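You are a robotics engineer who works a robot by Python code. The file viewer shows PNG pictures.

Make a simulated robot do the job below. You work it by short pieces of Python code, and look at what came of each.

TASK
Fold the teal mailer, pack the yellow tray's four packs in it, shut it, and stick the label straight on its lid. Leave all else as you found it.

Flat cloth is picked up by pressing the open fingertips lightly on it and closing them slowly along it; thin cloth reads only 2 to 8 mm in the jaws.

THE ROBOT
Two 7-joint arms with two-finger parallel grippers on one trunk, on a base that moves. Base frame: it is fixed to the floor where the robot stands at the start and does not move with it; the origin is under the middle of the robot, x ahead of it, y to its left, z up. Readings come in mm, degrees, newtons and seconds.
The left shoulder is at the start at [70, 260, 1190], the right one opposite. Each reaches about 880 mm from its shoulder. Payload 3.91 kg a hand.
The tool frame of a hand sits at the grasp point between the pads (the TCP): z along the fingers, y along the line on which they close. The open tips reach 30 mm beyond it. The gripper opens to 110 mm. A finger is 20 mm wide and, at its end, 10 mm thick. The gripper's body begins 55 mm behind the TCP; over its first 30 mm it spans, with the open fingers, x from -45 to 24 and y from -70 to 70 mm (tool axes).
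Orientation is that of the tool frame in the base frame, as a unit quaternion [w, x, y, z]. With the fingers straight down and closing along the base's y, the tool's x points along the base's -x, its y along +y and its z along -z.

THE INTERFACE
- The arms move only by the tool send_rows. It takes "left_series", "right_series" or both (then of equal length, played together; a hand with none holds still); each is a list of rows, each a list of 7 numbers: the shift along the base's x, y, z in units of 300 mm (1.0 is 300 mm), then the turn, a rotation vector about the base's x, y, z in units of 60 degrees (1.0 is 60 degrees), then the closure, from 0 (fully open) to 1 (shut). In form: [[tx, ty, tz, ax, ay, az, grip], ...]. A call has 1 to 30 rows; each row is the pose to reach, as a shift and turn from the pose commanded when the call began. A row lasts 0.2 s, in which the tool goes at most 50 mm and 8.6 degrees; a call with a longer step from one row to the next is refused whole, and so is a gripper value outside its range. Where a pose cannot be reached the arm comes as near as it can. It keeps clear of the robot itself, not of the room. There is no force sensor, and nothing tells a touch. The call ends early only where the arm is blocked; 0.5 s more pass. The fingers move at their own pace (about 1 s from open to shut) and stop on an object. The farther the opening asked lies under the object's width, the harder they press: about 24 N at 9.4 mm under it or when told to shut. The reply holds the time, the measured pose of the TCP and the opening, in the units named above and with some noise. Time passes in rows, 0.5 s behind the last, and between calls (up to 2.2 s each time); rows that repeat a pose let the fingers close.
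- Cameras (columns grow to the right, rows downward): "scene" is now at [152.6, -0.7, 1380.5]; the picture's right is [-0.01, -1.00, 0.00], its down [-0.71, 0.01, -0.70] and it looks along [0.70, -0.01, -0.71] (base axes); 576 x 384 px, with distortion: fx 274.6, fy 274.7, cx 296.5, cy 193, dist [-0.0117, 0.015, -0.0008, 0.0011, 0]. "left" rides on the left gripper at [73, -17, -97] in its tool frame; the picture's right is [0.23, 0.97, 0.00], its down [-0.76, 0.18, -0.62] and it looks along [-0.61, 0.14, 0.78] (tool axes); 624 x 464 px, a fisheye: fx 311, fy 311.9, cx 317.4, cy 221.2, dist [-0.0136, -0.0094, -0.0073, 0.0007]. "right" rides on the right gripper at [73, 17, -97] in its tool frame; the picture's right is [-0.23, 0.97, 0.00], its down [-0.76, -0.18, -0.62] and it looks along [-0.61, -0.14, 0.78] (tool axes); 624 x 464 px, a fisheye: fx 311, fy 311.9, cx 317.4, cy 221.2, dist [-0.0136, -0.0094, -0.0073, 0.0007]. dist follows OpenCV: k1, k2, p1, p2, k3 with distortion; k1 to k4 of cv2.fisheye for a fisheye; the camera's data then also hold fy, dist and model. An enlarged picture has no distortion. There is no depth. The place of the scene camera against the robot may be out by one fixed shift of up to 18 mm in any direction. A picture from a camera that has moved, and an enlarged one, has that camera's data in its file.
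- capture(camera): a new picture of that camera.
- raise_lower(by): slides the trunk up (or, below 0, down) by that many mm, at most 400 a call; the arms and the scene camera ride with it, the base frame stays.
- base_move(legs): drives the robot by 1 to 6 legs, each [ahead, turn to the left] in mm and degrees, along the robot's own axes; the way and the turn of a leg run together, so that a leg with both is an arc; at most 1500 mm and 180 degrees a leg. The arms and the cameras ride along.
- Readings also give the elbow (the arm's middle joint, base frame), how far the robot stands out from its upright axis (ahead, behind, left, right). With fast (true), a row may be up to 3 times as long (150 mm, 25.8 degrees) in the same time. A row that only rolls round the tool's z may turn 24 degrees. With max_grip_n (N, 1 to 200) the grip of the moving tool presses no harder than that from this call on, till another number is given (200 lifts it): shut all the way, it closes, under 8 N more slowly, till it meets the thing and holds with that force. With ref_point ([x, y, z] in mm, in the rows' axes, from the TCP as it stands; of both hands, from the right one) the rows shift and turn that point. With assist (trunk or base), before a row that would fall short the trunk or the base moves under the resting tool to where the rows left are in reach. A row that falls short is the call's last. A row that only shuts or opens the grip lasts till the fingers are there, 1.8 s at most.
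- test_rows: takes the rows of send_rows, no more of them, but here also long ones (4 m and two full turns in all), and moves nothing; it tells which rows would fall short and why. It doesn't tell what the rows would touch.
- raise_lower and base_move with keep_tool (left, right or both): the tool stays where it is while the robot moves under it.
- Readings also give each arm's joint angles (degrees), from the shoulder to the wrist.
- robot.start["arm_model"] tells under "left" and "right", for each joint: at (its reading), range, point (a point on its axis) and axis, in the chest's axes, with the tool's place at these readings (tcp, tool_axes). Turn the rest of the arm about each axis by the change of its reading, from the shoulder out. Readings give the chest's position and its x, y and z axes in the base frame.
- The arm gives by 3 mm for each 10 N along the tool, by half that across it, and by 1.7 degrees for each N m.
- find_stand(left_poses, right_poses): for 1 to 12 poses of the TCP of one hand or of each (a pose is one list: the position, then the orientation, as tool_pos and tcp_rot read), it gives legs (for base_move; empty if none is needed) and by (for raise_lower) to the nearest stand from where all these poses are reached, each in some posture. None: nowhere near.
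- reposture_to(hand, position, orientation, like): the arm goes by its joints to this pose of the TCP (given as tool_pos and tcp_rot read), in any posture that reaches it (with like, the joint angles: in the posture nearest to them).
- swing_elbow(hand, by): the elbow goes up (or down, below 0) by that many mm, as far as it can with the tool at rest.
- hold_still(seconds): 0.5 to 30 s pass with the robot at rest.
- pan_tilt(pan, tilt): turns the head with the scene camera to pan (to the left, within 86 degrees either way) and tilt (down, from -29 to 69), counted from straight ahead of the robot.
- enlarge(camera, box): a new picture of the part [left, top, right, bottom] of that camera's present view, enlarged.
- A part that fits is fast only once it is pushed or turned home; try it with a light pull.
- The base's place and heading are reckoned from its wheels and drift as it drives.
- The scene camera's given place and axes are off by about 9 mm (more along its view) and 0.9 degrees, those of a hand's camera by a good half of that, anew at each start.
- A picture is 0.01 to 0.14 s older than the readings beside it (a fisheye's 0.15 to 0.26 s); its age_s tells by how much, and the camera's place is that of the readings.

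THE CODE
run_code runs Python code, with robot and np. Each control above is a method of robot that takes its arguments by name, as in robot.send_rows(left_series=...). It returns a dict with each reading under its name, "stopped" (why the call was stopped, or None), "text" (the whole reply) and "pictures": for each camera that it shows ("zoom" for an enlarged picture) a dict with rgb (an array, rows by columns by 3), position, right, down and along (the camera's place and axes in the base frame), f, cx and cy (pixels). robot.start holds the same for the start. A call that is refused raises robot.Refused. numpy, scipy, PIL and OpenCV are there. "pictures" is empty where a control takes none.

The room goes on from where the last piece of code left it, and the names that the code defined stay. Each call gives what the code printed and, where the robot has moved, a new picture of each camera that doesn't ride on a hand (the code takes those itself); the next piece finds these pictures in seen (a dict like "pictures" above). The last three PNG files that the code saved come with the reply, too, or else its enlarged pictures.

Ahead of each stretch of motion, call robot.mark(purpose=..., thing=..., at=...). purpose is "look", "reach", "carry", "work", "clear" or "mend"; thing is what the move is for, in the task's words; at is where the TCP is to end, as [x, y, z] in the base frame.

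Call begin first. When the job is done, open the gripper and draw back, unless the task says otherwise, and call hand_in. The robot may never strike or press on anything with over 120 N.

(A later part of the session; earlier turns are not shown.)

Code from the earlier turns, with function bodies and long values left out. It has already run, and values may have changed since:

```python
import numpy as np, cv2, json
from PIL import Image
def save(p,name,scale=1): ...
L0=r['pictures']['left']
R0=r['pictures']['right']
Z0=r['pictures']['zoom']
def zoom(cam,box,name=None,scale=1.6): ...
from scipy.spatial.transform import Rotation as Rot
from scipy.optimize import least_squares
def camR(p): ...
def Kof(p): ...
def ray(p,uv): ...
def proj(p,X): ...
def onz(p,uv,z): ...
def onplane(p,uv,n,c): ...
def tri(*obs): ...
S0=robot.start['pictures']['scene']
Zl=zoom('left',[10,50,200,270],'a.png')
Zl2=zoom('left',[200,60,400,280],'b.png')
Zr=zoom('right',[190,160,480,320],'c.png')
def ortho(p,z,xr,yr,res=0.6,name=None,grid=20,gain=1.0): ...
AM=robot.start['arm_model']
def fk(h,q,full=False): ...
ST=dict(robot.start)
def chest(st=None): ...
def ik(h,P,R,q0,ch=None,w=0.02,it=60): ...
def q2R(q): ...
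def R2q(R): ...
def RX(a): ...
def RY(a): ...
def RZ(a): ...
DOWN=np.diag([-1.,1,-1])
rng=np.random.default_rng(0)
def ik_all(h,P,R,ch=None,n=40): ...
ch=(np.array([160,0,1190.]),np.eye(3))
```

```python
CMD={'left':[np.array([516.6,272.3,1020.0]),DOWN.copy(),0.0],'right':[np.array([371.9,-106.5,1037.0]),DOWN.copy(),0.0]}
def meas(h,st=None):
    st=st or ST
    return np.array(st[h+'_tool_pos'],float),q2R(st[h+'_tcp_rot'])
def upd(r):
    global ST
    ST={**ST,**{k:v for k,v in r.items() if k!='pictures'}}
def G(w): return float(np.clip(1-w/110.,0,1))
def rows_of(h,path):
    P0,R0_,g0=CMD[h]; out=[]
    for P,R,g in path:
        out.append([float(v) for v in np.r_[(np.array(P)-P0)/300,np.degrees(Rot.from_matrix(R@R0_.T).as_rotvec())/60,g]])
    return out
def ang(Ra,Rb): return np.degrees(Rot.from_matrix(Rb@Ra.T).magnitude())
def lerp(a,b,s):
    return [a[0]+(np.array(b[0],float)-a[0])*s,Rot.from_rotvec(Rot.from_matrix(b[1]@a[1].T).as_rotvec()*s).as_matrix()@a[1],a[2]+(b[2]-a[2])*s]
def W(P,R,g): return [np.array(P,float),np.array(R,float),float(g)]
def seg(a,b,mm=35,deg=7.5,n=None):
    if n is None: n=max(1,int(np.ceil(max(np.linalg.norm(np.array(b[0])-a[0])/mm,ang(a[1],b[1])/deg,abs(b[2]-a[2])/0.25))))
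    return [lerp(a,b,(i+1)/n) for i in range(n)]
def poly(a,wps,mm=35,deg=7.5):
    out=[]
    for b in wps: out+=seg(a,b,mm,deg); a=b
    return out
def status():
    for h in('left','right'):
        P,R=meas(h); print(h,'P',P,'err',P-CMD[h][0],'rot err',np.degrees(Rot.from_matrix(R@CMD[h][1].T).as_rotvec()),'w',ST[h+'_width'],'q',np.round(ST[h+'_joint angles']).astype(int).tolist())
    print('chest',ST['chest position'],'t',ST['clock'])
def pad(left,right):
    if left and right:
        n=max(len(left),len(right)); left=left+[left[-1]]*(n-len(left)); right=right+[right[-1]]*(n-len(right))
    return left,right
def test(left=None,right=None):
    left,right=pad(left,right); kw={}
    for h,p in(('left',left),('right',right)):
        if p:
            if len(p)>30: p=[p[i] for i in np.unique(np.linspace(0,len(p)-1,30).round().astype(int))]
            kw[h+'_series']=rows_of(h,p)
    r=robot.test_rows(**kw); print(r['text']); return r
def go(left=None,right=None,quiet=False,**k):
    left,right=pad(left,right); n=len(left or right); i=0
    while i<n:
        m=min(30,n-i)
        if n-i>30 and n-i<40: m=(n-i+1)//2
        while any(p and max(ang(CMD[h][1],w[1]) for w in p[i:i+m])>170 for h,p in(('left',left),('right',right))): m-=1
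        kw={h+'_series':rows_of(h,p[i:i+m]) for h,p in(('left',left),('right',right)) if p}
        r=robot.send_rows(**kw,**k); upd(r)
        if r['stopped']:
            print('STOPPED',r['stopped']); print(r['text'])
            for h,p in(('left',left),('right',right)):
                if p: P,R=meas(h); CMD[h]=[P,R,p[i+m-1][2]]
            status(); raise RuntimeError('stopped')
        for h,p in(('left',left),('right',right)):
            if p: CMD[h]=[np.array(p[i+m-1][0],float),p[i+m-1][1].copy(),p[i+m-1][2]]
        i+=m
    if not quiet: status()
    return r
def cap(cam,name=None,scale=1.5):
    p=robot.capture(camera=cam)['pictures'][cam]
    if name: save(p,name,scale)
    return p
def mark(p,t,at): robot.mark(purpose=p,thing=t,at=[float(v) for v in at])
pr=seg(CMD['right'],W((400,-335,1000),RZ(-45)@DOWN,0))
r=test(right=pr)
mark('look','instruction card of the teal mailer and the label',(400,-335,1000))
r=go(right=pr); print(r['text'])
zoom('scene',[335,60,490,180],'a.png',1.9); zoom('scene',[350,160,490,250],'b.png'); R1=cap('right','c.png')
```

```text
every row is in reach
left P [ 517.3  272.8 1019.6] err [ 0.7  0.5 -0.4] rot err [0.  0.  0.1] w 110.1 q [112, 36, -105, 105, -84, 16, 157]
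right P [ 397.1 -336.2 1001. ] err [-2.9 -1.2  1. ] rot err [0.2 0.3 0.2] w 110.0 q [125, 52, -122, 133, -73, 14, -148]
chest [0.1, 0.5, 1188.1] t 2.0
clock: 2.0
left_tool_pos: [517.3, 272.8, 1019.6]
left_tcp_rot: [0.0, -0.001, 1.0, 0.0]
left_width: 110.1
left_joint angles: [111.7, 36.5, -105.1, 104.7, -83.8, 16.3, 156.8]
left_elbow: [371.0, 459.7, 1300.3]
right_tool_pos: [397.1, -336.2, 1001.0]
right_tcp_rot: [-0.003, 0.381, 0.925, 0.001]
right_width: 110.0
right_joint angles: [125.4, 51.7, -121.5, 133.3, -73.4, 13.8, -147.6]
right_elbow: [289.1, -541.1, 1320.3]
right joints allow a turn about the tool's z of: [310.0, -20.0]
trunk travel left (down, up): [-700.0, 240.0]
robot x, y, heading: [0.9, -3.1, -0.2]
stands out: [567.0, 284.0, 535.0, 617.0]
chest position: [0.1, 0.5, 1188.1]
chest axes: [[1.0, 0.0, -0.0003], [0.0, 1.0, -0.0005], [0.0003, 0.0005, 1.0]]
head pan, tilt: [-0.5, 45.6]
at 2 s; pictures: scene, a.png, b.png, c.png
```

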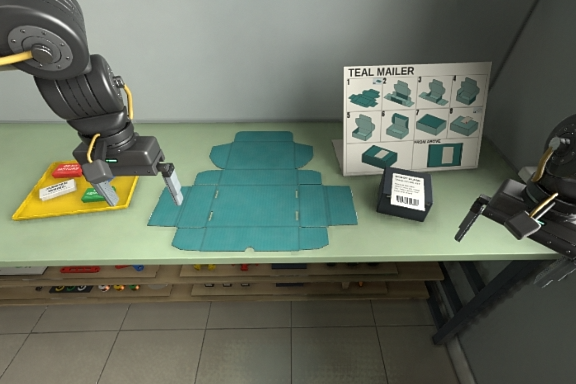

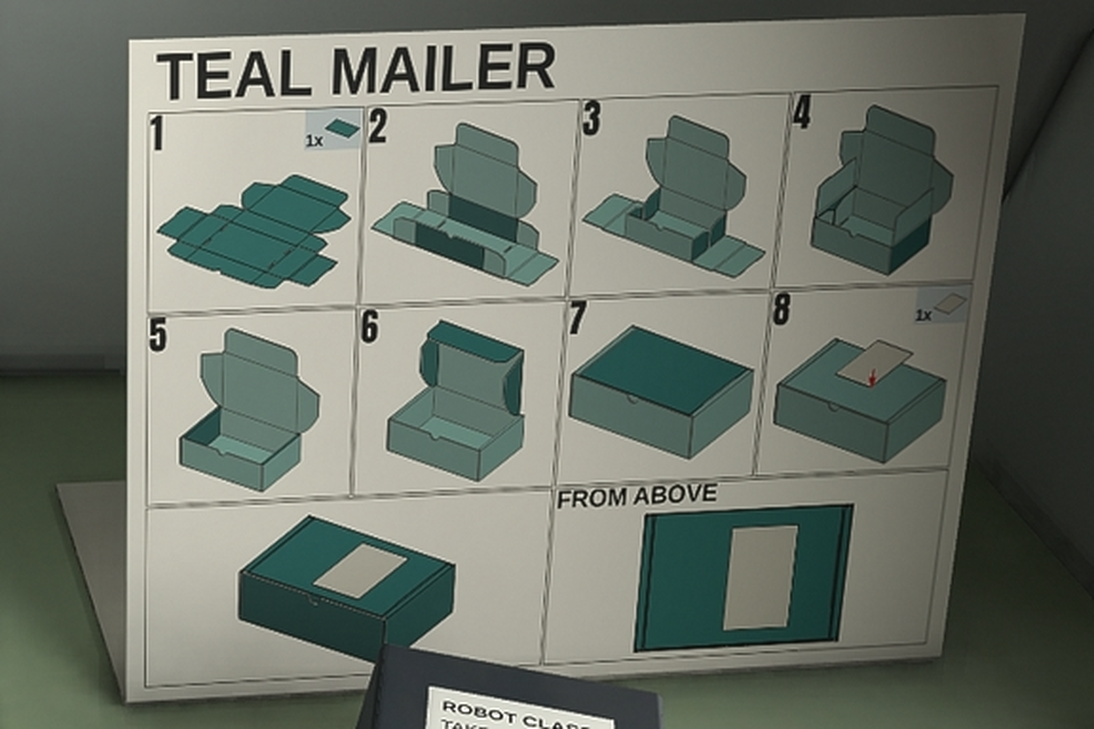

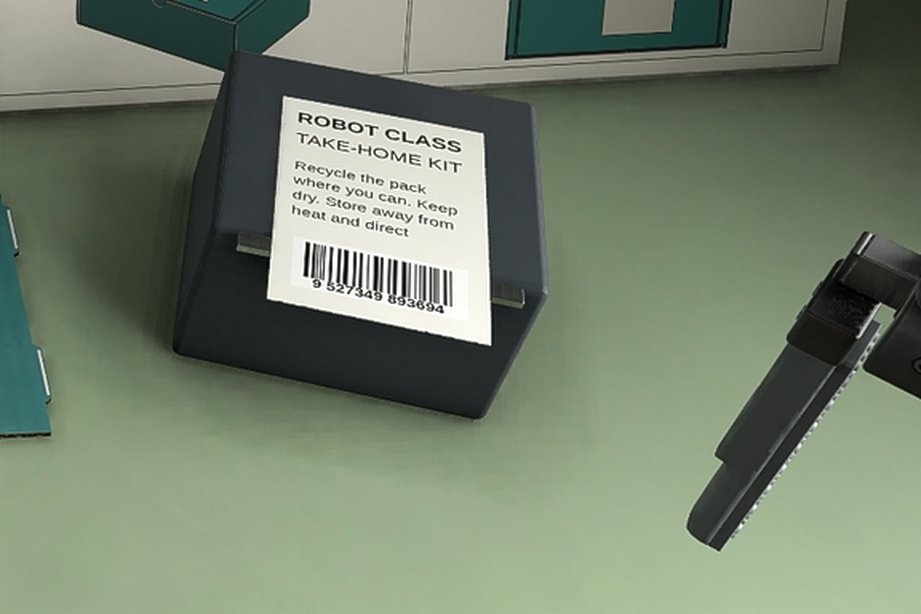

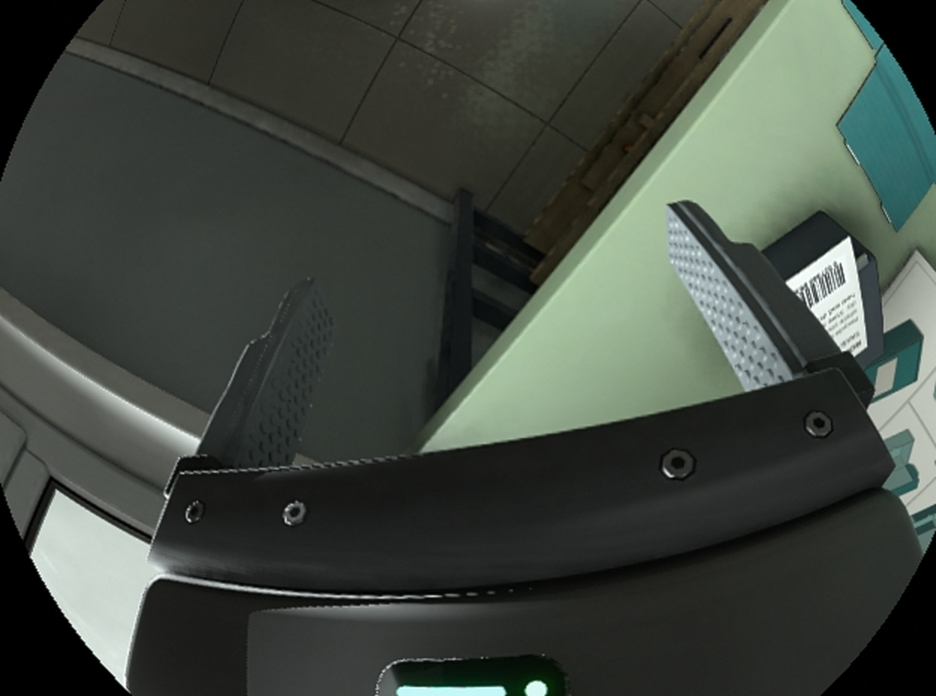

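```python
S1=seen['scene']
zoom('scene',[380,72,452,112],'a.png',1.9); zoom('scene',[345,104,420,146],'b.png',1.9); zC=zoom('scene',[412,104,487,174],'c.png',1.9)
```

```text
at 2 s; pictures: a.png, b.png, c.png
```

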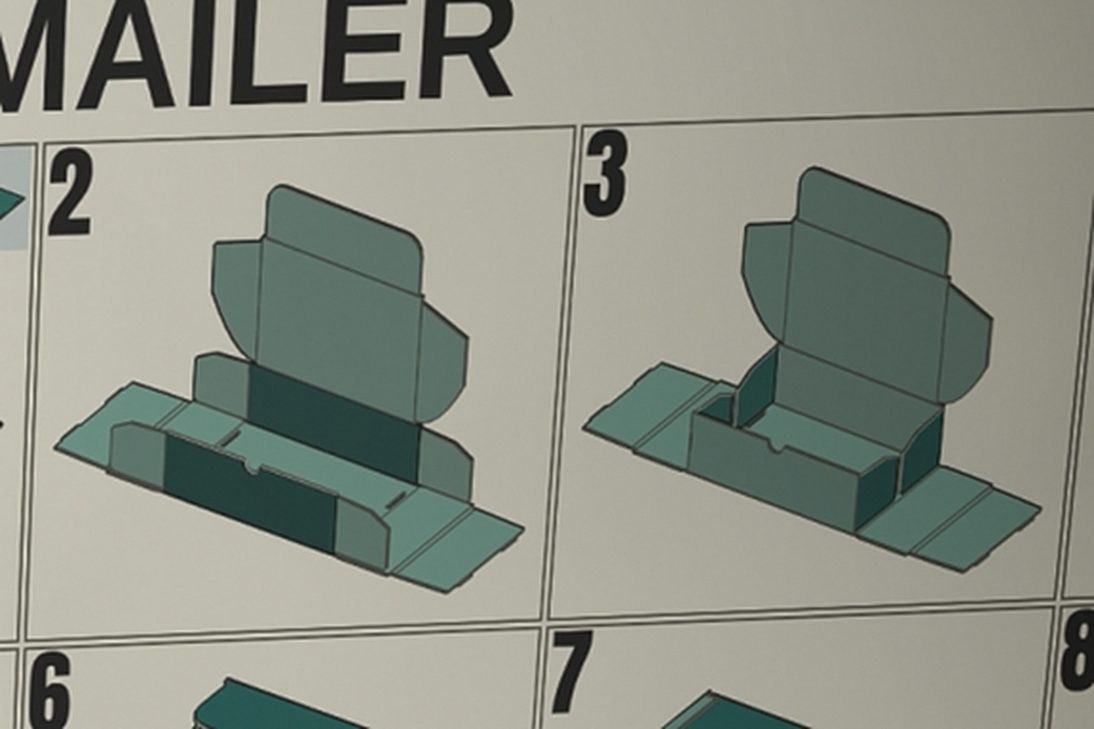

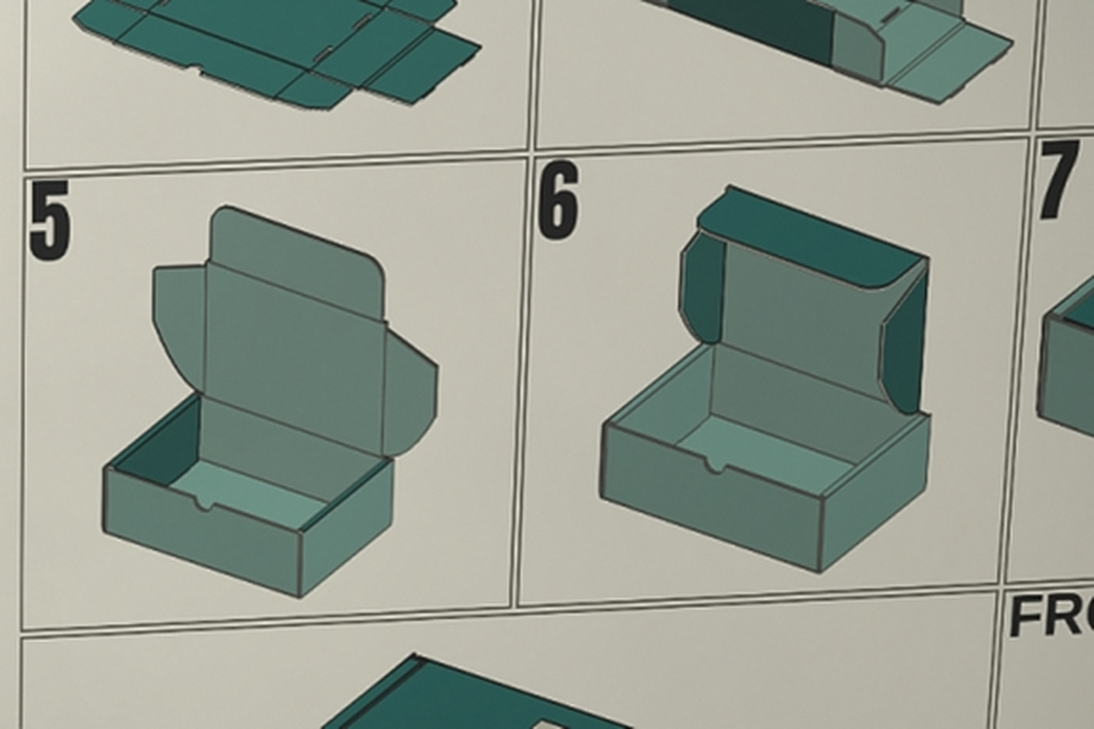

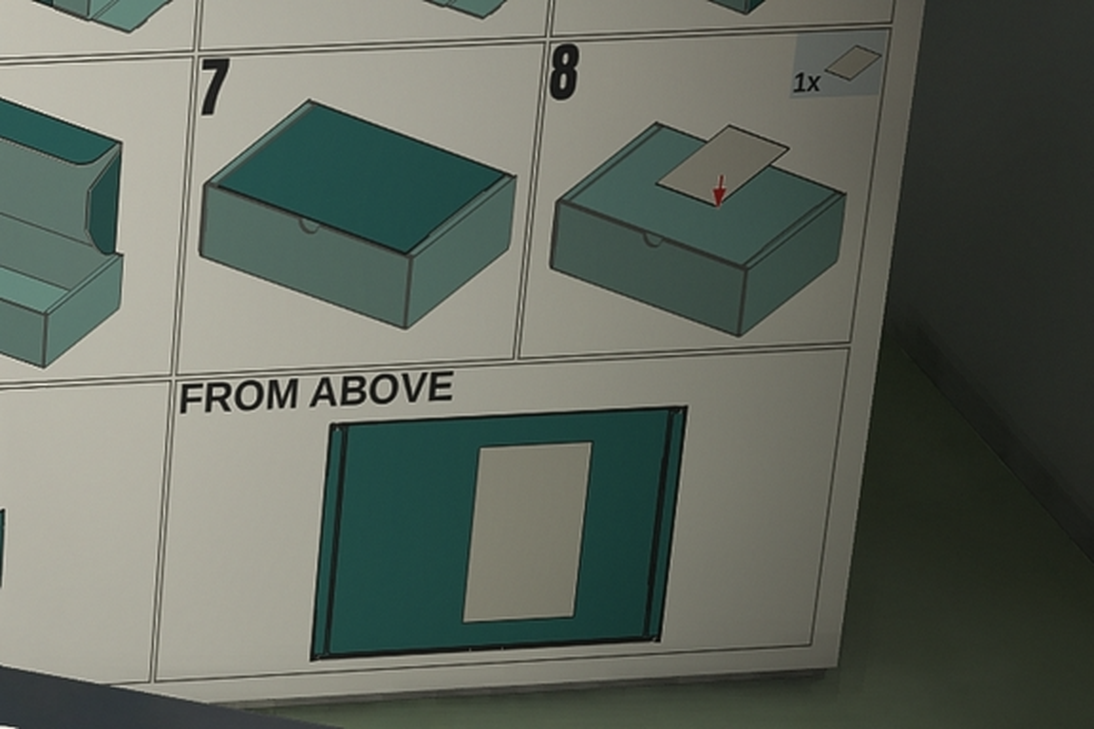

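```python
def draw(p,lines,name=None,scale=1.6,col=(255,0,0),pts=None):
    im=np.array(Image.fromarray(np.asarray(p['rgb']).astype(np.uint8)).resize((int(p['rgb'].shape[1]*scale),int(p['rgb'].shape[0]*scale)),Image.LANCZOS))
    for L in lines:
        L=np.array(L,float); Q=np.concatenate([np.linspace(L[i],L[i+1],8) for i in range(len(L)-1)])
        if (((Q-p['position'])@camR(p))[:,2]<5).any(): continue
        uv=(proj(p,Q)+0.5)*scale-0.5
        cv2.polylines(im,[np.clip(uv*8,-1e5,1e5).round().astype(np.int32)],False,col,1,cv2.LINE_AA,3)
    if pts is not None:
        for u in (proj(p,pts)+0.5)*scale-0.5: cv2.circle(im,(int(u[0]),int(u[1])),3,(255,255,0),1)
    if name: Image.fromarray(im).save(name)
    return im
def finger_lines(P,R,w):
    out=[]
    for s in(1,-1):
        a=s*w/2;b=s*(w/2+10)
        out+= [np.array([[10,a,-20],[10,a,30],[-10,a,30],[-10,a,-20]])@R.T+P,np.array([[10,a,30],[10,b,30],[-10,b,30],[-10,a,30]])@R.T+P]
    return out
FL=zoom('left',[130,100,480,300]); draw(FL,finger_lines(*meas('left'),110),'a.png')
FR=zoom('right',[150,110,500,320]); draw(FR,finger_lines(*meas('right'),110),'b.png')
FS=zoom('scene',[90,160,200,220]); draw(FS,finger_lines(*meas('left'),110),'c.png');
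```

```text
at 2 s; pictures: a.png, b.png, c.png
```

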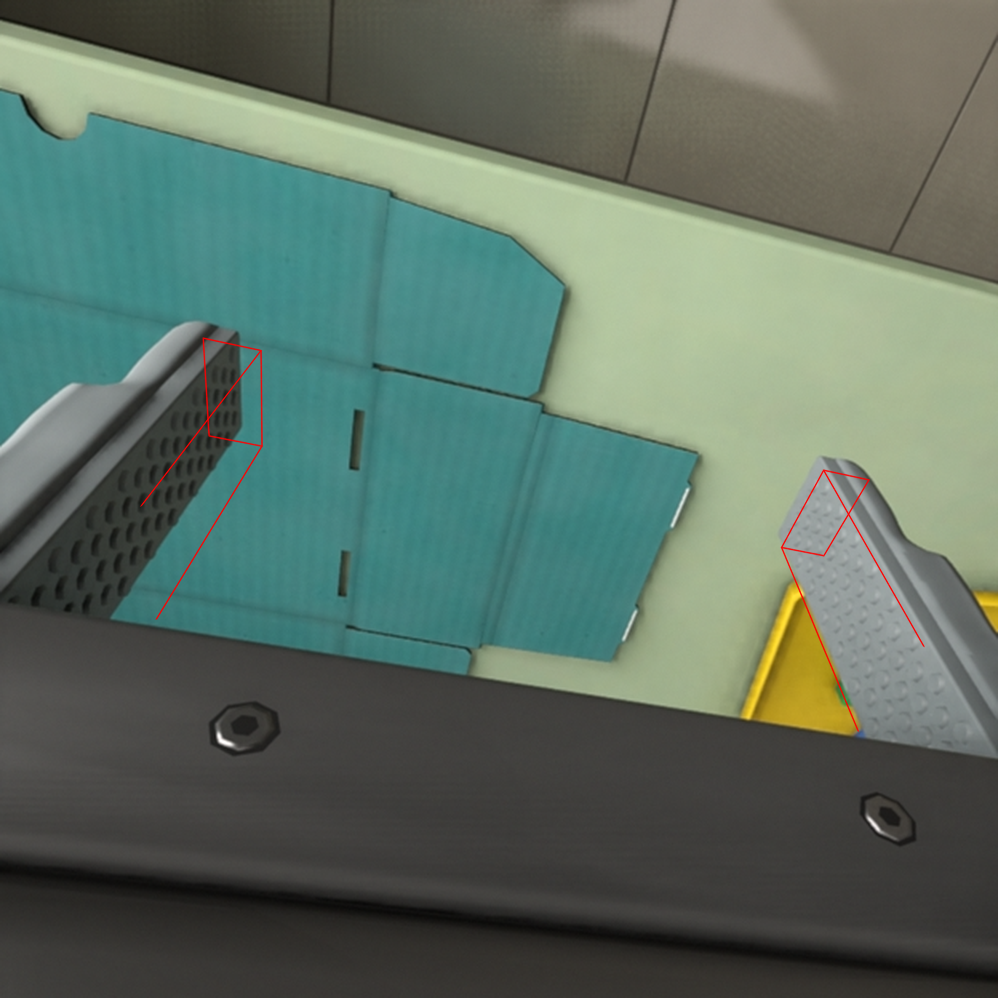

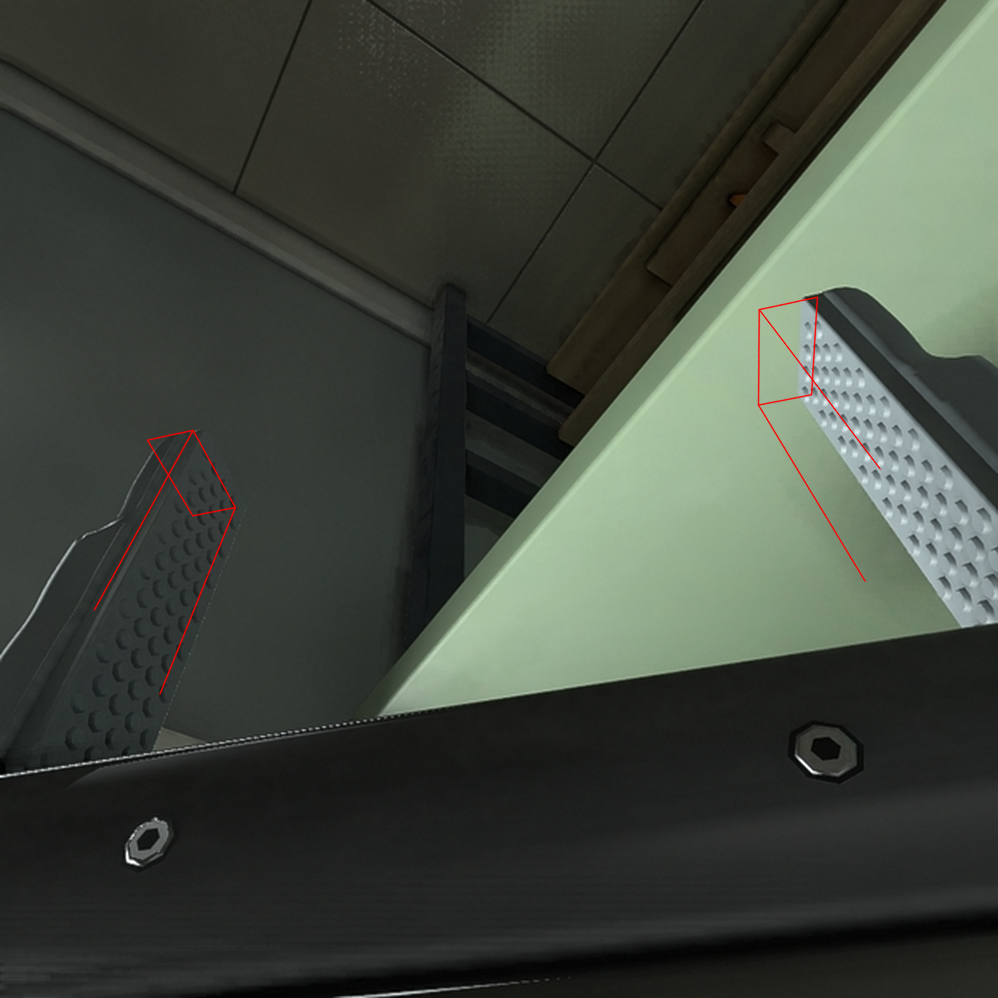

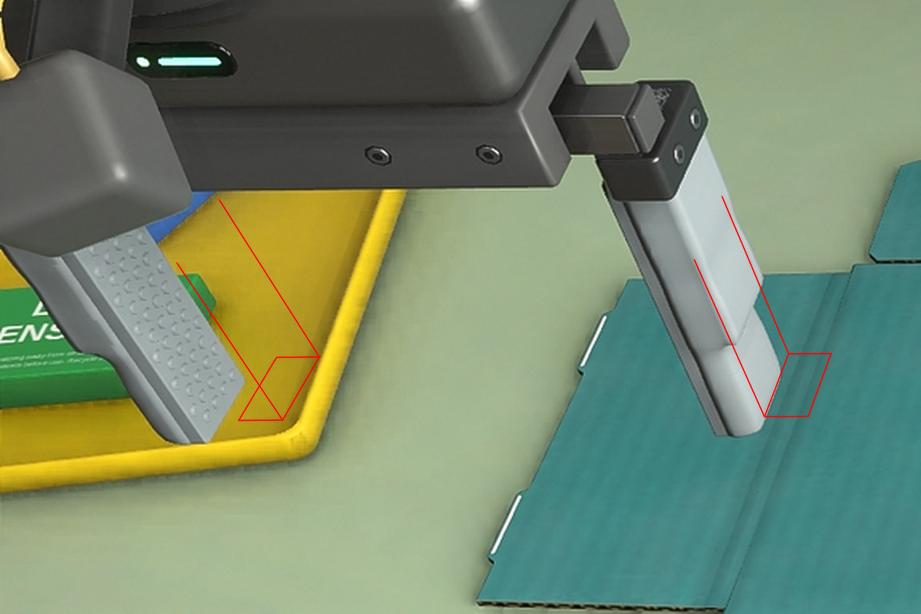

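```python
from scipy.ndimage import map_coordinates
def tealness(p):
    a=np.asarray(p['rgb']).astype(float); s=a.sum(2)+30
    return (a[...,2]-a[...,0])/s   # teal: blue well over red
# mount corrections: [shift(3) mm, turn(3) deg] in the camera's own axes
CAL={'scene':np.zeros(6),'left':np.zeros(6),'right':np.zeros(6)}
def fix(p,cam=None,c=None):
    cam=cam or p['cam']; c=CAL[cam] if c is None else c; q=dict(p.get('raw',p)); raw=p.get('raw',p)
    R=camR(raw); M=R
    q['position']=np.array(raw['position'],float)+M@c[:3]
    R2=Rot.from_rotvec(M@np.radians(c[3:])).as_matrix()@R
    q['right'],q['down'],q['along']=R2.T; q['raw']=raw; q['cam']=cam
    return q
print(np.array(FL['along']),L0['along'],np.array(FS['along']),S1['along'])
DIM=dict(fe=144.6,ew=185.5,iw=264.,i0=71.5,i1=68.5,ww=167.5,tw=101.5,te=351.5,e0=142.5,e1=139.5,oh=75.)
def segs(d):
    S=[]
    for s in(1,-1):
        S+=[((-d['fe'],s*18),(-d['fe'],s*108)),((-d['e0'],s*120),(-d['e1'],s*155)),((-122,s*d['ew']),(-85,s*d['ew'])),((85,s*d['ew']),(122,s*d['ew'])),
            ((-d['i0'],s*198),(-d['i1'],s*258)),((d['i0'],s*198),(d['i1'],s*258)),((-18,s*d['iw']),(18,s*d['iw'])),
            ((213,s*d['ww']),(256,s*d['ww'])),((293,s*d['tw']),(328,s*d['tw'])),((d['te'],s*2),(d['te'],s*76)),((d['e0'],s*125),(d['e1'],s*155))]
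    return np.array(S,float)
def b2w(b,XY):
    c,s=np.cos(np.radians(b[2])),np.sin(np.radians(b[2])); XY=np.array(XY,float)
    return np.stack([b[0]+c*XY[...,0]-s*XY[...,1],b[1]+s*XY[...,0]+c*XY[...,1],np.full(XY.shape[:-1],b[3])],-1)
def edges(p,b,d,rad=9):
    T=tealness(p); H,Wd=T.shape; out=[]
    for k,(a,e) in enumerate(segs(d)):
        t=(e-a)/np.linalg.norm(e-a); n=np.array([-t[1],t[0]])
        for s in np.linspace(0,1,7):
            o=np.linspace(-rad,rad,73); uv=proj(p,b2w(b,a+(e-a)*s+o[:,None]*n))
            if uv.min()<2 or uv[:,0].max()>Wd-3 or uv[:,1].max()>H-3: continue
            v=map_coordinates(T,[uv[:,1],uv[:,0]],order=1)
            if v[0]<v[-1]: v=v[::-1]; uv=uv[::-1]
            hi=np.median(v[:8])
            if hi<0.1 or v[-8:].mean()>0.0: continue
            th=hi*0.45; j=np.argmax(v<th)
            if j<3: continue
            f=(v[j-1]-th)/(v[j-1]-v[j]); out.append((k,uv[j-1]+(uv[j]-uv[j-1])*f))
    return out
Z1=zoom('scene',[140,120,365,262]); Z2=zoom('scene',[140,165,260,258]); Z3=zoom('scene',[250,165,365,258]); Z4=zoom('scene',[200,122,320,190])
views=[('scene',Z1,(645,106,0,833)),('scene',Z2,(645,106,0,833)),('scene',Z3,(645,106,0,833)),('scene',Z4,(645,106,0,833)),('left',Zl,(654,102,0,833)),('left',Zl2,(654,102,0,833)),('left',FL,(654,102,0,833)),('right',Zr,(650,102,0,833)),('right',R0,(650,102,0,833)),('right',R1,(650,102,0,833))]
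OBS=[]
for cam,p,b in views:
    e=edges(p,b,DIM,11); OBS.append((cam,p,e)); print(cam,len(e),sorted(set(k for k,_ in e)))
```

```text
[ 0.6  0.1 -0.8] [ 0.6  0.1 -0.8] [ 0.7 -0.  -0.7] [ 0.7 -0.  -0.7]
scene 148 [0, 1, 2, 3, 4, 5, 6, 7, 8, 9, 10, 11, 12, 13, 14, 15, 16, 17, 18, 19, 20, 21]
scene 52 [0, 1, 2, 3, 4, 5, 6, 10, 11]
scene 57 [0, 11, 12, 13, 14, 15, 16, 17, 21]
scene 55 [7, 8, 9, 10, 18, 19, 20, 21]
left 88 [0, 1, 2, 3, 4, 5, 6, 11, 12, 13, 14, 15, 16, 17]
left 38 [0, 1, 2, 3, 4, 5, 6]
left 43 [0, 1, 2, 3, 4, 5, 6]
right 30 [11, 12, 13, 15, 17]
right 68 [0, 1, 2, 4, 5, 6, 11, 12, 13, 15, 17]
right 24 [13, 15, 16, 17]
at 2 s; pictures: 027_zoom.png, 028_zoom.png, 029_zoom.png
```

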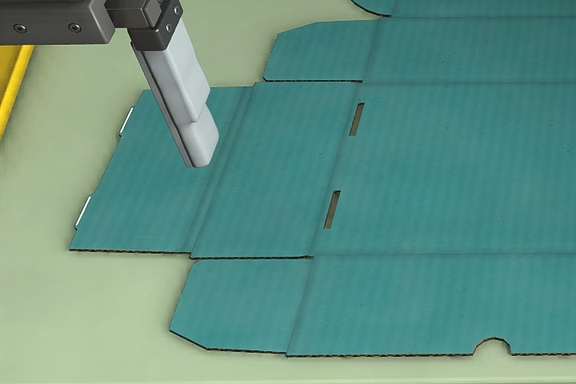

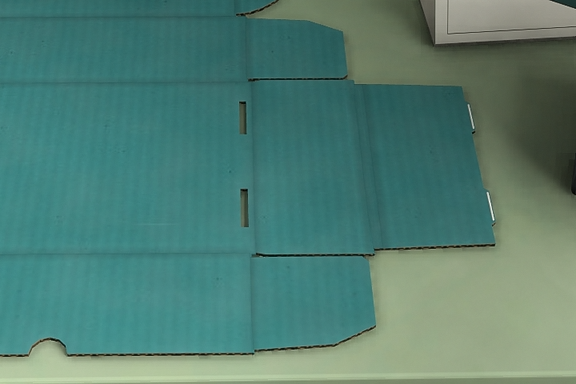

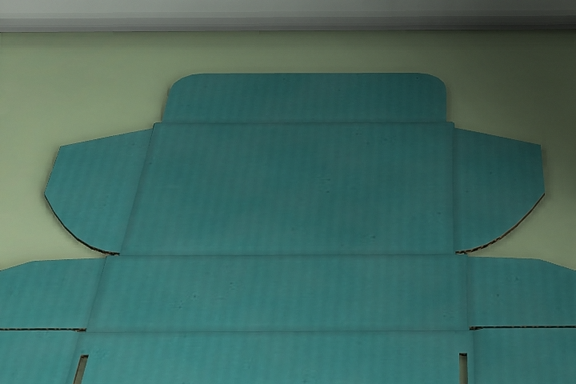

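```python
for p in (L0,Zl,Zl2,FL,R0,Zr,S1,Z1,Z2): print(np.round(np.array(p['along'])*1000),p['f'],p['cx'],p['cy'],p.get('fy'),p.get('model'))
def two(ps,name):
    ims=[np.array(Image.fromarray(np.clip(np.asarray(p['rgb'])*g,0,255).astype(np.uint8))) for p,g in ps]
    h=max(i.shape[0] for i in ims); Image.fromarray(np.hstack([np.pad(i,((0,h-i.shape[0]),(0,0),(0,0))) for i in ims])).save(name)
fa=zoom('left',[160,115,230,185]); fb=zoom('left',[400,160,470,230]); two([(fa,1.3),(fb,1)],'a.png')
fc=zoom('right',[170,170,240,240]); fd=zoom('right',[420,120,490,190]); two([(fc,2.5),(fd,1.2)],'b.png')
fe=zoom('scene',[95,185,131,212]); ff=zoom('scene',[160,185,196,212]); fg=zoom('scene',[445,222,481,249]); two([(fe,1),(ff,1),(fg,1.5)],'c.png')
```

```text
[ 607.  144. -782.] 311.0 317.4 221.2 311.9 fisheye
[ 607.  144. -782.] 259.2 555.5 555.5 None None
[ 607.  144. -782.] 771.7 366.3 468.7 None None
[ 607.  143. -782.] 457.8 340.6 353.2 None None
[ 605. -141. -783.] 311.0 317.4 221.2 311.9 fisheye
[ 605. -141. -783.] 589.8 267.0 269.0 None None
[ 699.   -6. -715.] 274.6 296.5 193.0 274.7 radial
[ 699.   -6. -715.] 700.7 401.0 196.8 None None
[ 699.   -6. -715.] 1130.2 686.5 115.1 None None
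at 2 s; pictures: a.png, b.png, c.png
```

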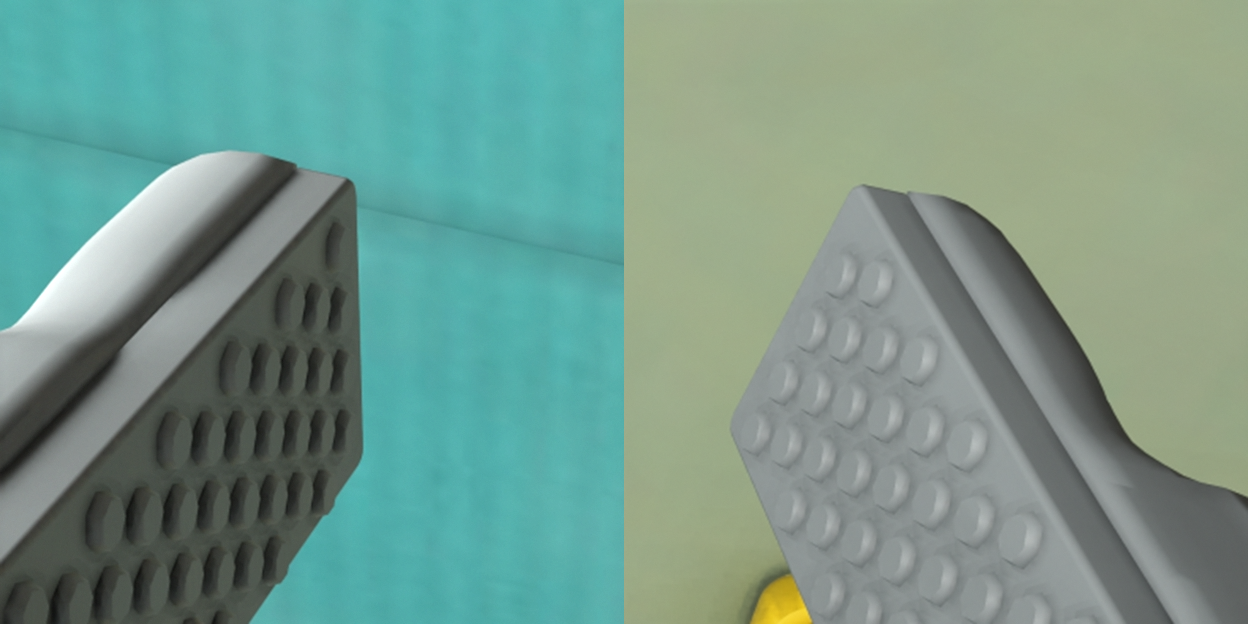

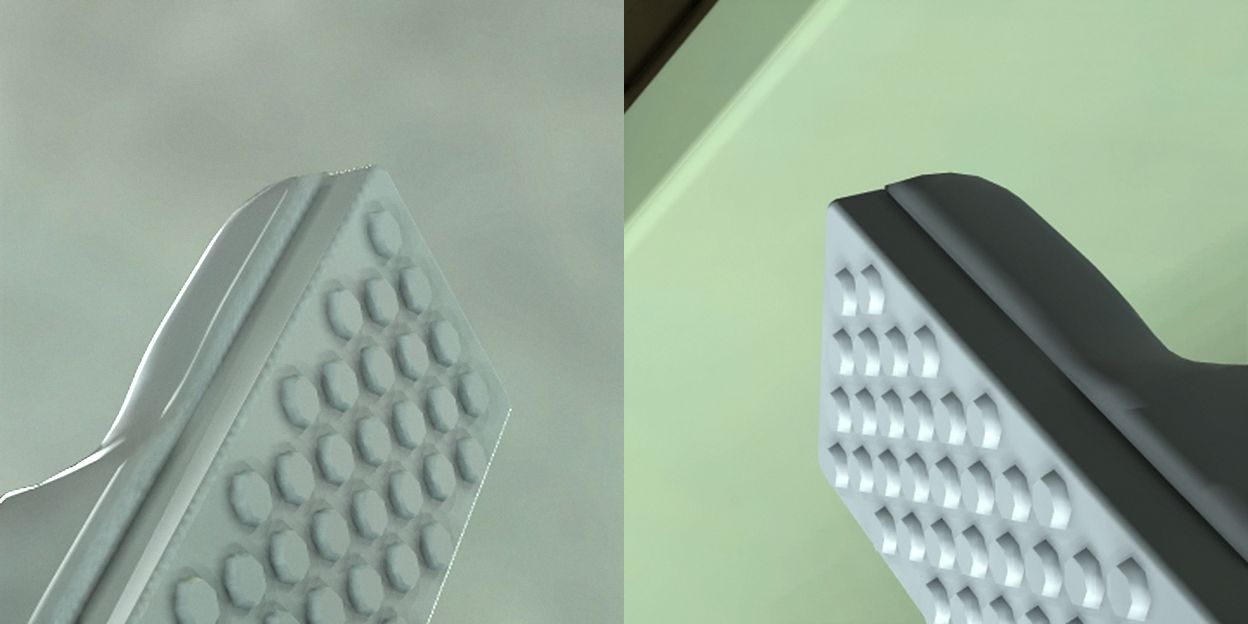

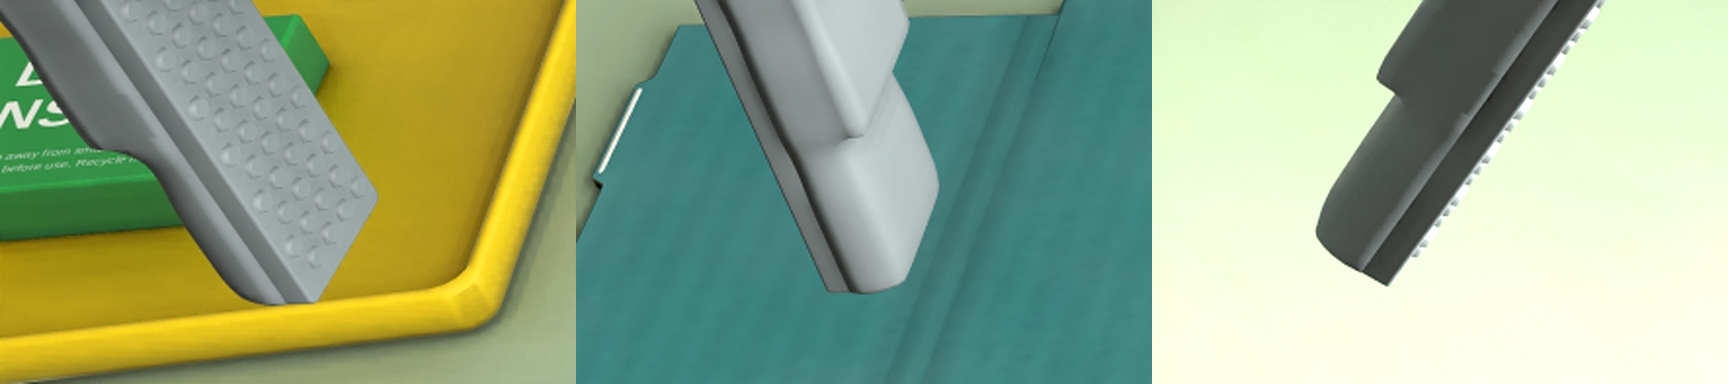

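```python
PL,RL=meas('left'); PR,RR=meas('right')
# (camera, picture, pixel, hand pose, (sign x, sign y))
FOB=[('left',fa,(355,179),(PL,RL),(1,-1)),('left',fa,(364,460),(PL,RL),(-1,-1)),('left',fb,(859-624,183),(PL,RL),(1,1)),('left',fb,(729-624,429),(PL,RL),(-1,1)),
('right',fc,(379,163),(PR,RR),(1,-1)),('right',fc,(512,409),(PR,RR),(-1,-1)),('right',fd,(828-624,202),(PR,RR),(1,1)),('right',fd,(818-624,463),(PR,RR),(-1,1)),
('scene',fe,(316,303),(PL,RL),(1,1)),('scene',fe,(379,196),(PL,RL),(-1,1)),('scene',ff,(828-576,291),(PL,RL),(1,-1)),('scene',fg,(1389-1152,286),(PR,RR),(1,1))]
keys=list(DIM.keys())[:-1]
def res(x,show=False):
    cal={'scene':x[0:6],'left':x[6:12],'right':x[12:18]}; b=x[18:22]; fg_=x[22:25]; d=dict(zip(keys,x[25:])); S=segs(d); out=[]
    for cam,p,e in OBS:
        q=fix(p,cam,cal[cam]); ks=np.array([k for k,_ in e]); P=onz(q,[u for _,u in e],b[3])
        A=b2w(b,S[ks,0]);B=b2w(b,S[ks,1]); t=(B-A)/np.linalg.norm(B-A,axis=1,keepdims=True)
        r=np.cross(t,P-A)[:,2]; sig=(1.0 if 'dist' not in p else 2.5); out.append(r/sig)
        if show: print(cam,np.median(np.abs(r)).round(2),np.abs(r).max().round(1))
    for cam,p,uv,(P,R),(sx,sy) in FOB:
        q=fix(p,cam,cal[cam]); X=P+R@np.array([sx*fg_[0],sy*fg_[1],fg_[2]]); r=np.cross(X-q['position'],ray(q,uv)[0]); out.append(r/(0.2 if cam!='scene' else 0.5))
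        if show: print(' f',cam,np.linalg.norm(r).round(2))
    out+=[x[0:3]/12,x[3:6]/0.6,x[6:9]/3.5,x[9:12]/0.35,x[12:15]/3.5,x[15:18]/0.35,(fg_-[10,55,30])/[1,3,1]]
    return np.concatenate(out)
x0=np.r_[np.zeros(18),650,102,0,833,10,55,30,[DIM[k] for k in keys]]
s=least_squares(res,x0,loss='soft_l1'); res(s.x,True); x=s.x
np.set_printoptions(precision=2)
print(x[0:6],x[6:12],x[12:18]); print('blank',x[18:22],'finger',x[22:25]); print({k:round(v,1) for k,v in zip(keys,x[25:])})
print(np.sqrt(np.diag(np.linalg.inv(s.jac.T@s.jac)))[18:25])
CAL={'scene':x[0:6].copy(),'left':x[6:12].copy(),'right':x[12:18].copy()}; B0=x[18:22].copy(); DIM.update(dict(zip(keys,x[25:])))
```

```text
scene 0.14 1.3
scene 0.1 0.5
scene 0.13 0.7
scene 0.11 0.5
left 0.16 1.6
left 0.14 1.2
left 0.43 1.1
right 0.26 0.5
right 0.3 5.1
right 0.28 0.6
 f left 0.06
 f left 0.07
 f left 0.11
 f left 0.08
 f right 0.18
 f right 0.04
 f right 0.28
 f right 0.05
 f scene 0.43
 f scene 0.23
 f scene 0.31
 f scene 0.32
[-1.12  2.76 12.8   0.61  0.69  0.38] [1.96 3.87 1.24 0.37 0.03 0.11] [-4.32  0.44  3.94 -0.   -0.27  0.51]
blank [663.07  99.48  -0.53 822.64] finger [ 9.84 56.12 29.86]
{'fe': np.float64(146.3), 'ew': np.float64(186.3), 'iw': np.float64(265.2), 'i0': np.float64(72.5), 'i1': np.float64(69.6), 'ww': np.float64(168.9), 'tw': np.float64(102.3), 'te': np.float64(359.1), 'e0': np.float64(144.1), 'e1': np.float64(141.6)}
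[0.87 0.26 0.05 1.32 0.09 0.25 0.97]
at 2 s; pictures: none, as the robot has not moved
```

```python
def bortho(p,b,xr,yr,res,name,gain=1.0,grid=10):
    xs=np.arange(xr[1],xr[0],-res); ys=np.arange(yr[1],yr[0],-res); X,Y=np.meshgrid(xs,ys,indexing='ij')
    uv=proj(p,b2w(b,np.c_[X.ravel(),Y.ravel()])).reshape(X.shape+(2,)).astype(np.float32)
    im=np.clip(cv2.remap(np.asarray(p['rgb']).astype(np.uint8),uv[...,0],uv[...,1],cv2.INTER_CUBIC)*gain,0,255).astype(np.uint8)
    for x in np.arange(np.ceil(xr[0]/grid)*grid,xr[1],grid):
        v=int(round((xr[1]-x)/res)); cv2.line(im,(0,v),(8,v),(255,0,0),1); cv2.putText(im,str(int(x)),(10,v+4),0,0.35,(255,0,0),1)
    for y in np.arange(np.ceil(yr[0]/grid)*grid,yr[1],grid):
        u=int(round((yr[1]-y)/res)); cv2.line(im,(u,0),(u,8),(255,0,0),1); cv2.putText(im,str(int(y)),(u-10,20),0,0.33,(255,0,0),1)
    Image.fromarray(im).save(name); return im
bortho(fix(Zl2,'left'),B0,(-170,100),(80,280),0.25,'a.png',1.4)
bortho(fix(Z4,'scene'),B0,(60,370),(-200,200),0.4,'b.png',1.6)
ortho(fix(S1,'scene'),820,(420,1150),(-850,850),1.6,'c.png',grid=50);
```

```text
at 2 s; pictures: a.png, b.png, c.png
```

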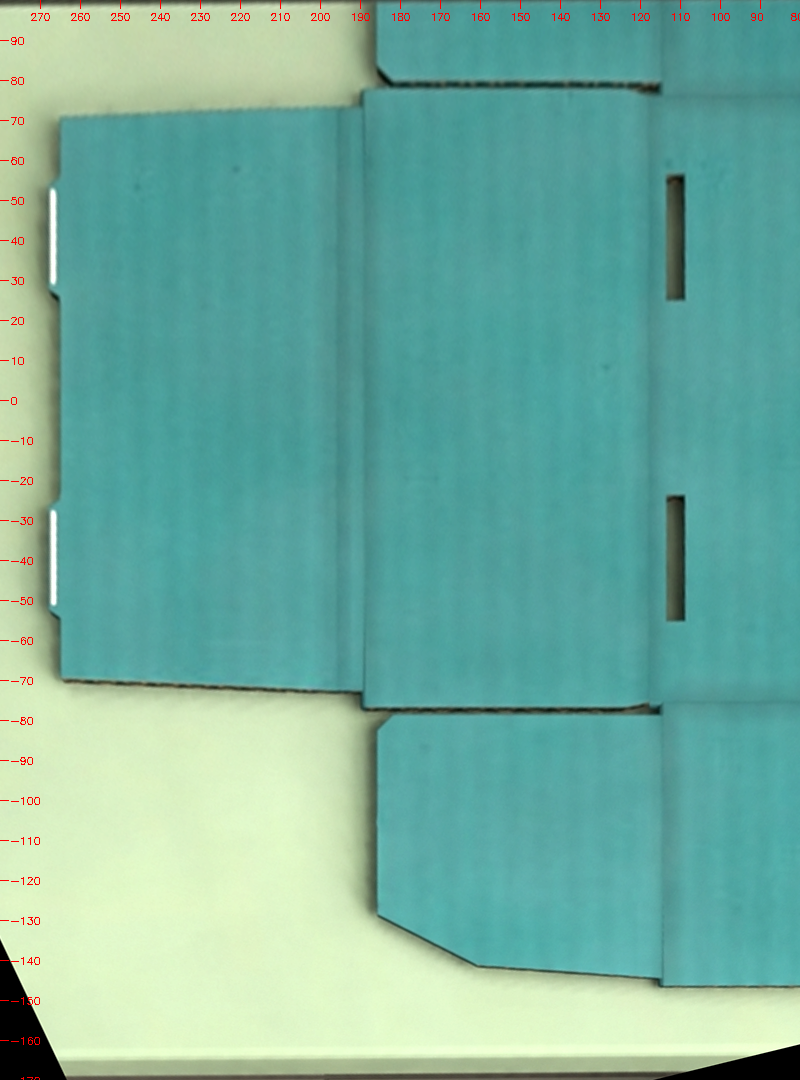

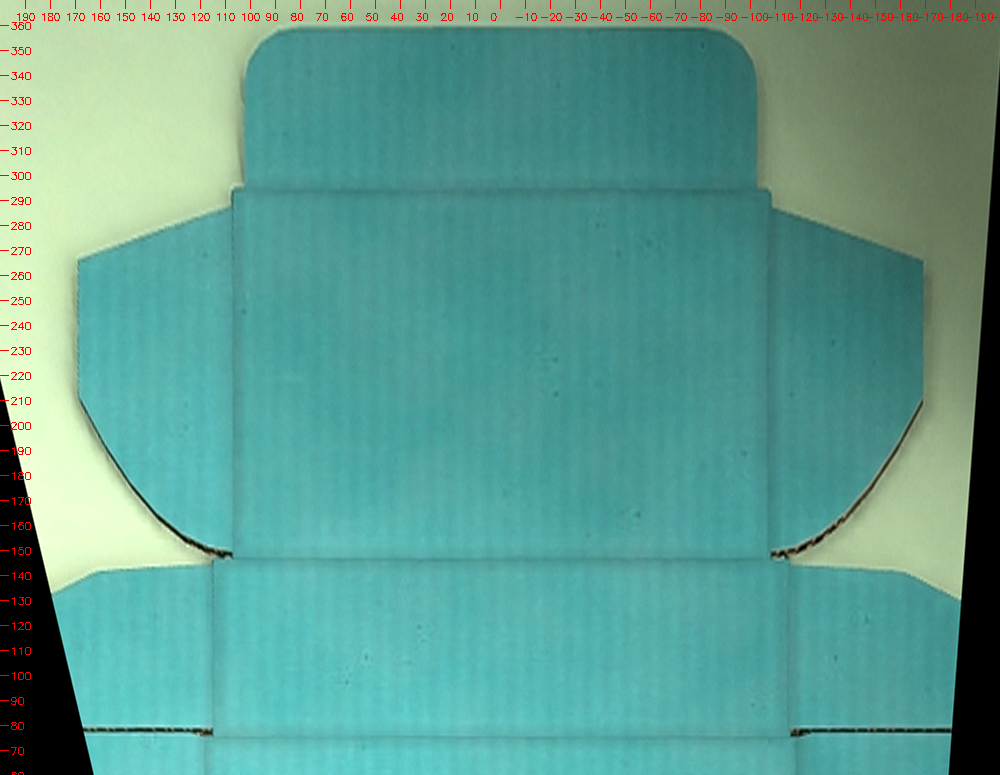

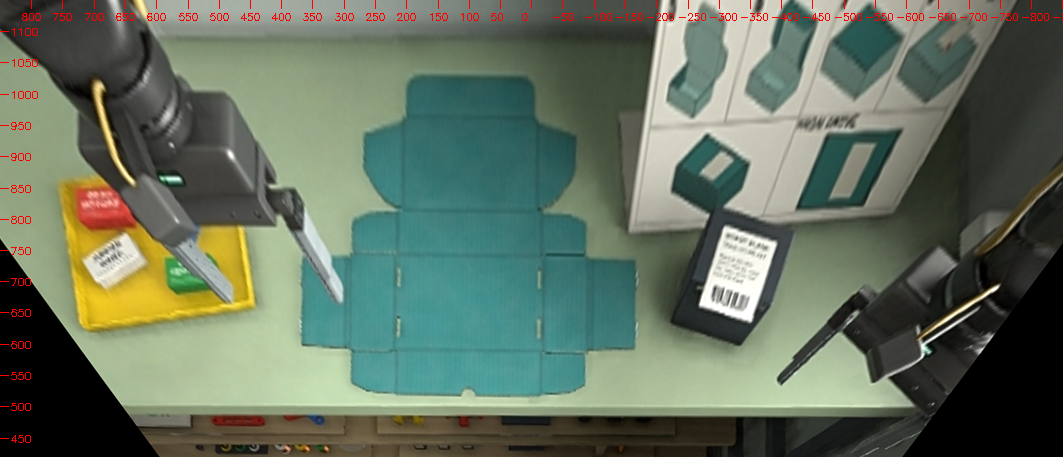

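```python
np.set_printoptions(precision=1)
def ori(d,xh):
    z=np.array(d,float); z/=np.linalg.norm(z); x=np.array(xh,float); x=x-z*(x@z); x/=np.linalg.norm(x); return np.c_[x,np.cross(z,x),z]
s1=fix(S1,'scene'); r0=fix(R0,'right'); r1=fix(R1,'right'); l0=fix(L0,'left')
print('shelf end',tri((s1,(441,283)),(r0,np.array((308,245))/1.5)))
print('table foot',tri((s1,(436,343)),(r0,np.array((292,175))/1.5),(r1,np.array((465,190))/1.5)))
for z in (100,200,300): print(z,onz(s1,[(200,301),(200,283)],z))
for z in (850,900,1000): print('sill',z,onz(s1,[(520,168),(575,235)],z))
keyp=[('left',(572,185,853),RY(-3)@RZ(-90)@DOWN),('left',(560,185,905),RY(-30)@RZ(-90)@DOWN),('left',(885,212,853),RX(-3)@DOWN),('left',(885,260,890),RX(-45)@DOWN),
('left',(860,235,910),RY(-35)@RX(-85)@DOWN),('left',(738,235,965),RY(-90)@RX(-90)@DOWN),('left',(665,310,853),RX(-3)@DOWN),('left',(663,213,865),DOWN),('left',(810,660,855),RZ(90)@DOWN),('left',(810,660,855),RZ(-90)@DOWN),
('right',(655,50,852),RX(15)@DOWN),('right',(655,50,852),RX(15)@RZ(180)@DOWN),('right',(660,-111,853),RX(3)@DOWN),('right',(660,-14,865),DOWN),('right',(590,-290,905),ori((1,-0.25,-0.1),(0,-1,0)))]
for bx,cz in [(170,1190),(200,1190),(200,1120)]:
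    ch=(np.array([bx,0,cz]),np.eye(3)); print('stand',bx,cz)
    for h,P,R in keyp:
        o=ik_all(h,P,R,ch,14); print('  ',h,P,[(round(m),q.round().astype(int).tolist()) for m,q,e in o[:2]])
```

```text
shelf end (array([ 338.5, -175.9, 1019.4]), [23.5, 23.5])
table foot (array([ 544.6, -643.2,   13.6]), [2.1, 2.6, 4.5])
100 [[717.7 436.4 100. ]
 [808.1 456.7 100. ]]
200 [[673.7 402.  200. ]
 [756.9 420.7 200. ]]
300 [[629.7 367.7 300. ]
 [705.8 384.7 300. ]]
sill 850 [[ 768.6 -671.3  850. ]
 [ 527.8 -651.7  850. ]]
sill 900 [[ 709.8 -606.3  900. ]
 [ 492.2 -588.6  900. ]]
sill 1000 [[ 592.  -476.4 1000. ]
 [ 421.1 -462.4 1000. ]]
stand 170 1190
   left (572, 185, 853) [(13, [93, 26, -113, 127, -71, -13, 99]), (0, [84, 29, -99, 127, -84, -14, 98])]
   left (560, 185, 905) []
   left (885, 212, 853) [(21, [67, 1, 4, 23, -50, -90, 47]), (15, [66, -8, -2, 26, 48, -92, -39])]
   left (885, 260, 890) [(12, [67, 4, 53, 26, -22, -103, 1]), (12, [82, 14, -129, 14, -33, 79, 133])]
   left (860, 235, 910) [(11, [69, 19, -94, 13, -21, 93, 102]), (10, [69, 19, -94, 12, -21, 93, 102])]
   left (738, 235, 965) [(44, [55, 48, -61, 76, -40, 60, 41]), (36, [53, 47, -55, 74, -48, 59, 36])]
   left (665, 310, 853) [(0, [101, -23, 125, 106, 61, 2, -170]), (0, [101, -23, 125, 106, 61, 2, -170])]
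   left (663, 213, 865) [(5, [89, 31, -102, 106, -79, -4, 165]), (4, [88, 31, -100, 105, -80, -4, 164])]
   left (810, 660, 855) []
   left (810, 660, 855) []
   right (655, 50, 852) [(1, [111, -14, -146, 94, -14, 11, -160]), (0, [72, 2, -79, 85, -84, -16, 167])]
   right (655, 50, 852) [(21, [87, 2, -102, 89, -63, -2, -4]), (6, [76, 3, -85, 86, -78, -12, -10])]
   right (660, -111, 853) [(1, [83, 18, -94, 100, -82, -7, 171]), (0, [86, 18, -98, 100, -78, -5, 172])]
   right (660, -14, 865) []
   right (590, -290, 905) [(7, [-25, -12, 1, 137, 10, -26, -105]), (7, [-25, -12, 1, 137, 9, -26, -105])]
stand 200 1190
   left (572, 185, 853) [(11, [101, 21, -127, 133, -59, -16, 106]), (8, [109, 14, -139, 133, -45, -16, 105])]
   left (560, 185, 905) []
   left (885, 212, 853) [(14, [89, 5, -119, 32, -70, 26, 122]), (7, [51, -4, 0, 58, 1, -108, 2])]
   left (885, 260, 890) [(25, [85, 20, -112, 27, -59, 62, 111]), (21, [84, 19, -113, 23, -61, 64, 108])]
   left (860, 235, 910) [(31, [69, 29, -85, 33, -43, 79, 84]), (22, [71, 25, -88, 24, -52, 84, 74])]
   left (738, 235, 965) [(56, [53, 54, -65, 85, -28, 58, 49]), (51, [51, 53, -61, 85, -33, 57, 46])]
   left (665, 310, 853) [(17, [97, 45, -117, 112, -65, -3, 155])]
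   left (663, 213, 865) [(2, [88, 32, -99, 113, -81, -6, 170]), (1, [86, 32, -97, 113, -83, -7, 170])]
   left (810, 660, 855) [(12, [67, 36, 13, 14, -18, -85, 69]), (10, [68, 37, 12, 12, -18, -84, 70])]
   left (810, 660, 855) [(11, [67, 36, 12, 13, -18, -85, -111]), (7, [69, 37, 10, 9, -18, -83, -110])]
   right (655, 50, 852) []
   right (655, 50, 852) [(20, [86, 3, -102, 96, -64, -6, 2]), (20, [99, -3, -122, 99, -42, 2, 11])]
   right (660, -111, 853) []
   right (660, -14, 865) [(0, [97, 0, -114, 98, -65, 4, -172]), (0, [117, -16, -147, 102, -23, 15, -157])]
   right (590, -290, 905) [(4, [-30, -16, 6, 140, 2, -23, -103]), (4, [-30, -11, 0, 140, 10, -23, -104])]
stand 200 1120
   left (572, 185, 853) [(5, [123, 12, -142, 138, -39, -7, 108]), (5, [102, 26, -107, 139, -75, -5, 111])]
   left (560, 185, 905) []
   left (885, 212, 853) [(0, [93, 5, -105, 28, -84, 17, 113]), (0, [105, -11, 147, 53, 53, 40, -138])]
   left (885, 260, 890) [(13, [91, 21, -108, 27, -71, 61, 105]), (12, [91, 20, -109, 27, -72, 61, 104])]
   left (860, 235, 910) [(40, [71, 37, -76, 50, -44, 69, 92]), (23, [72, 33, -73, 41, -61, 70, 76])]
   left (738, 235, 965) [(52, [57, 57, -62, 92, -26, 55, 59]), (49, [53, 55, -54, 91, -35, 54, 54])]
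   left (665, 310, 853) [(12, [114, 43, -129, 117, -60, 7, 160]), (5, [-59, 142, 38, 118, -49, 9, 162])]
   left (663, 213, 865) []
   left (810, 660, 855) [(16, [71, 38, 15, 18, -36, -95, 85]), (15, [72, 39, 14, 17, -37, -94, 86])]
   left (810, 660, 855) [(15, [72, 39, 14, 17, -36, -94, -94]), (13, [64, 34, 18, 32, -14, -102, -115])]
   right (655, 50, 852) []
   right (655, 50, 852) [(25, [100, 2, -106, 101, -58, 4, 10]), (19, [113, -4, -127, 104, -33, 10, 19])]
   right (660, -111, 853) []
   right (660, -14, 865) [(12, [122, -9, -135, 105, -35, 19, -159]), (9, [117, -5, -127, 104, -46, 17, -163])]
   right (590, -290, 905) []
at 2 s; pictures: none, as the robot has not moved
```

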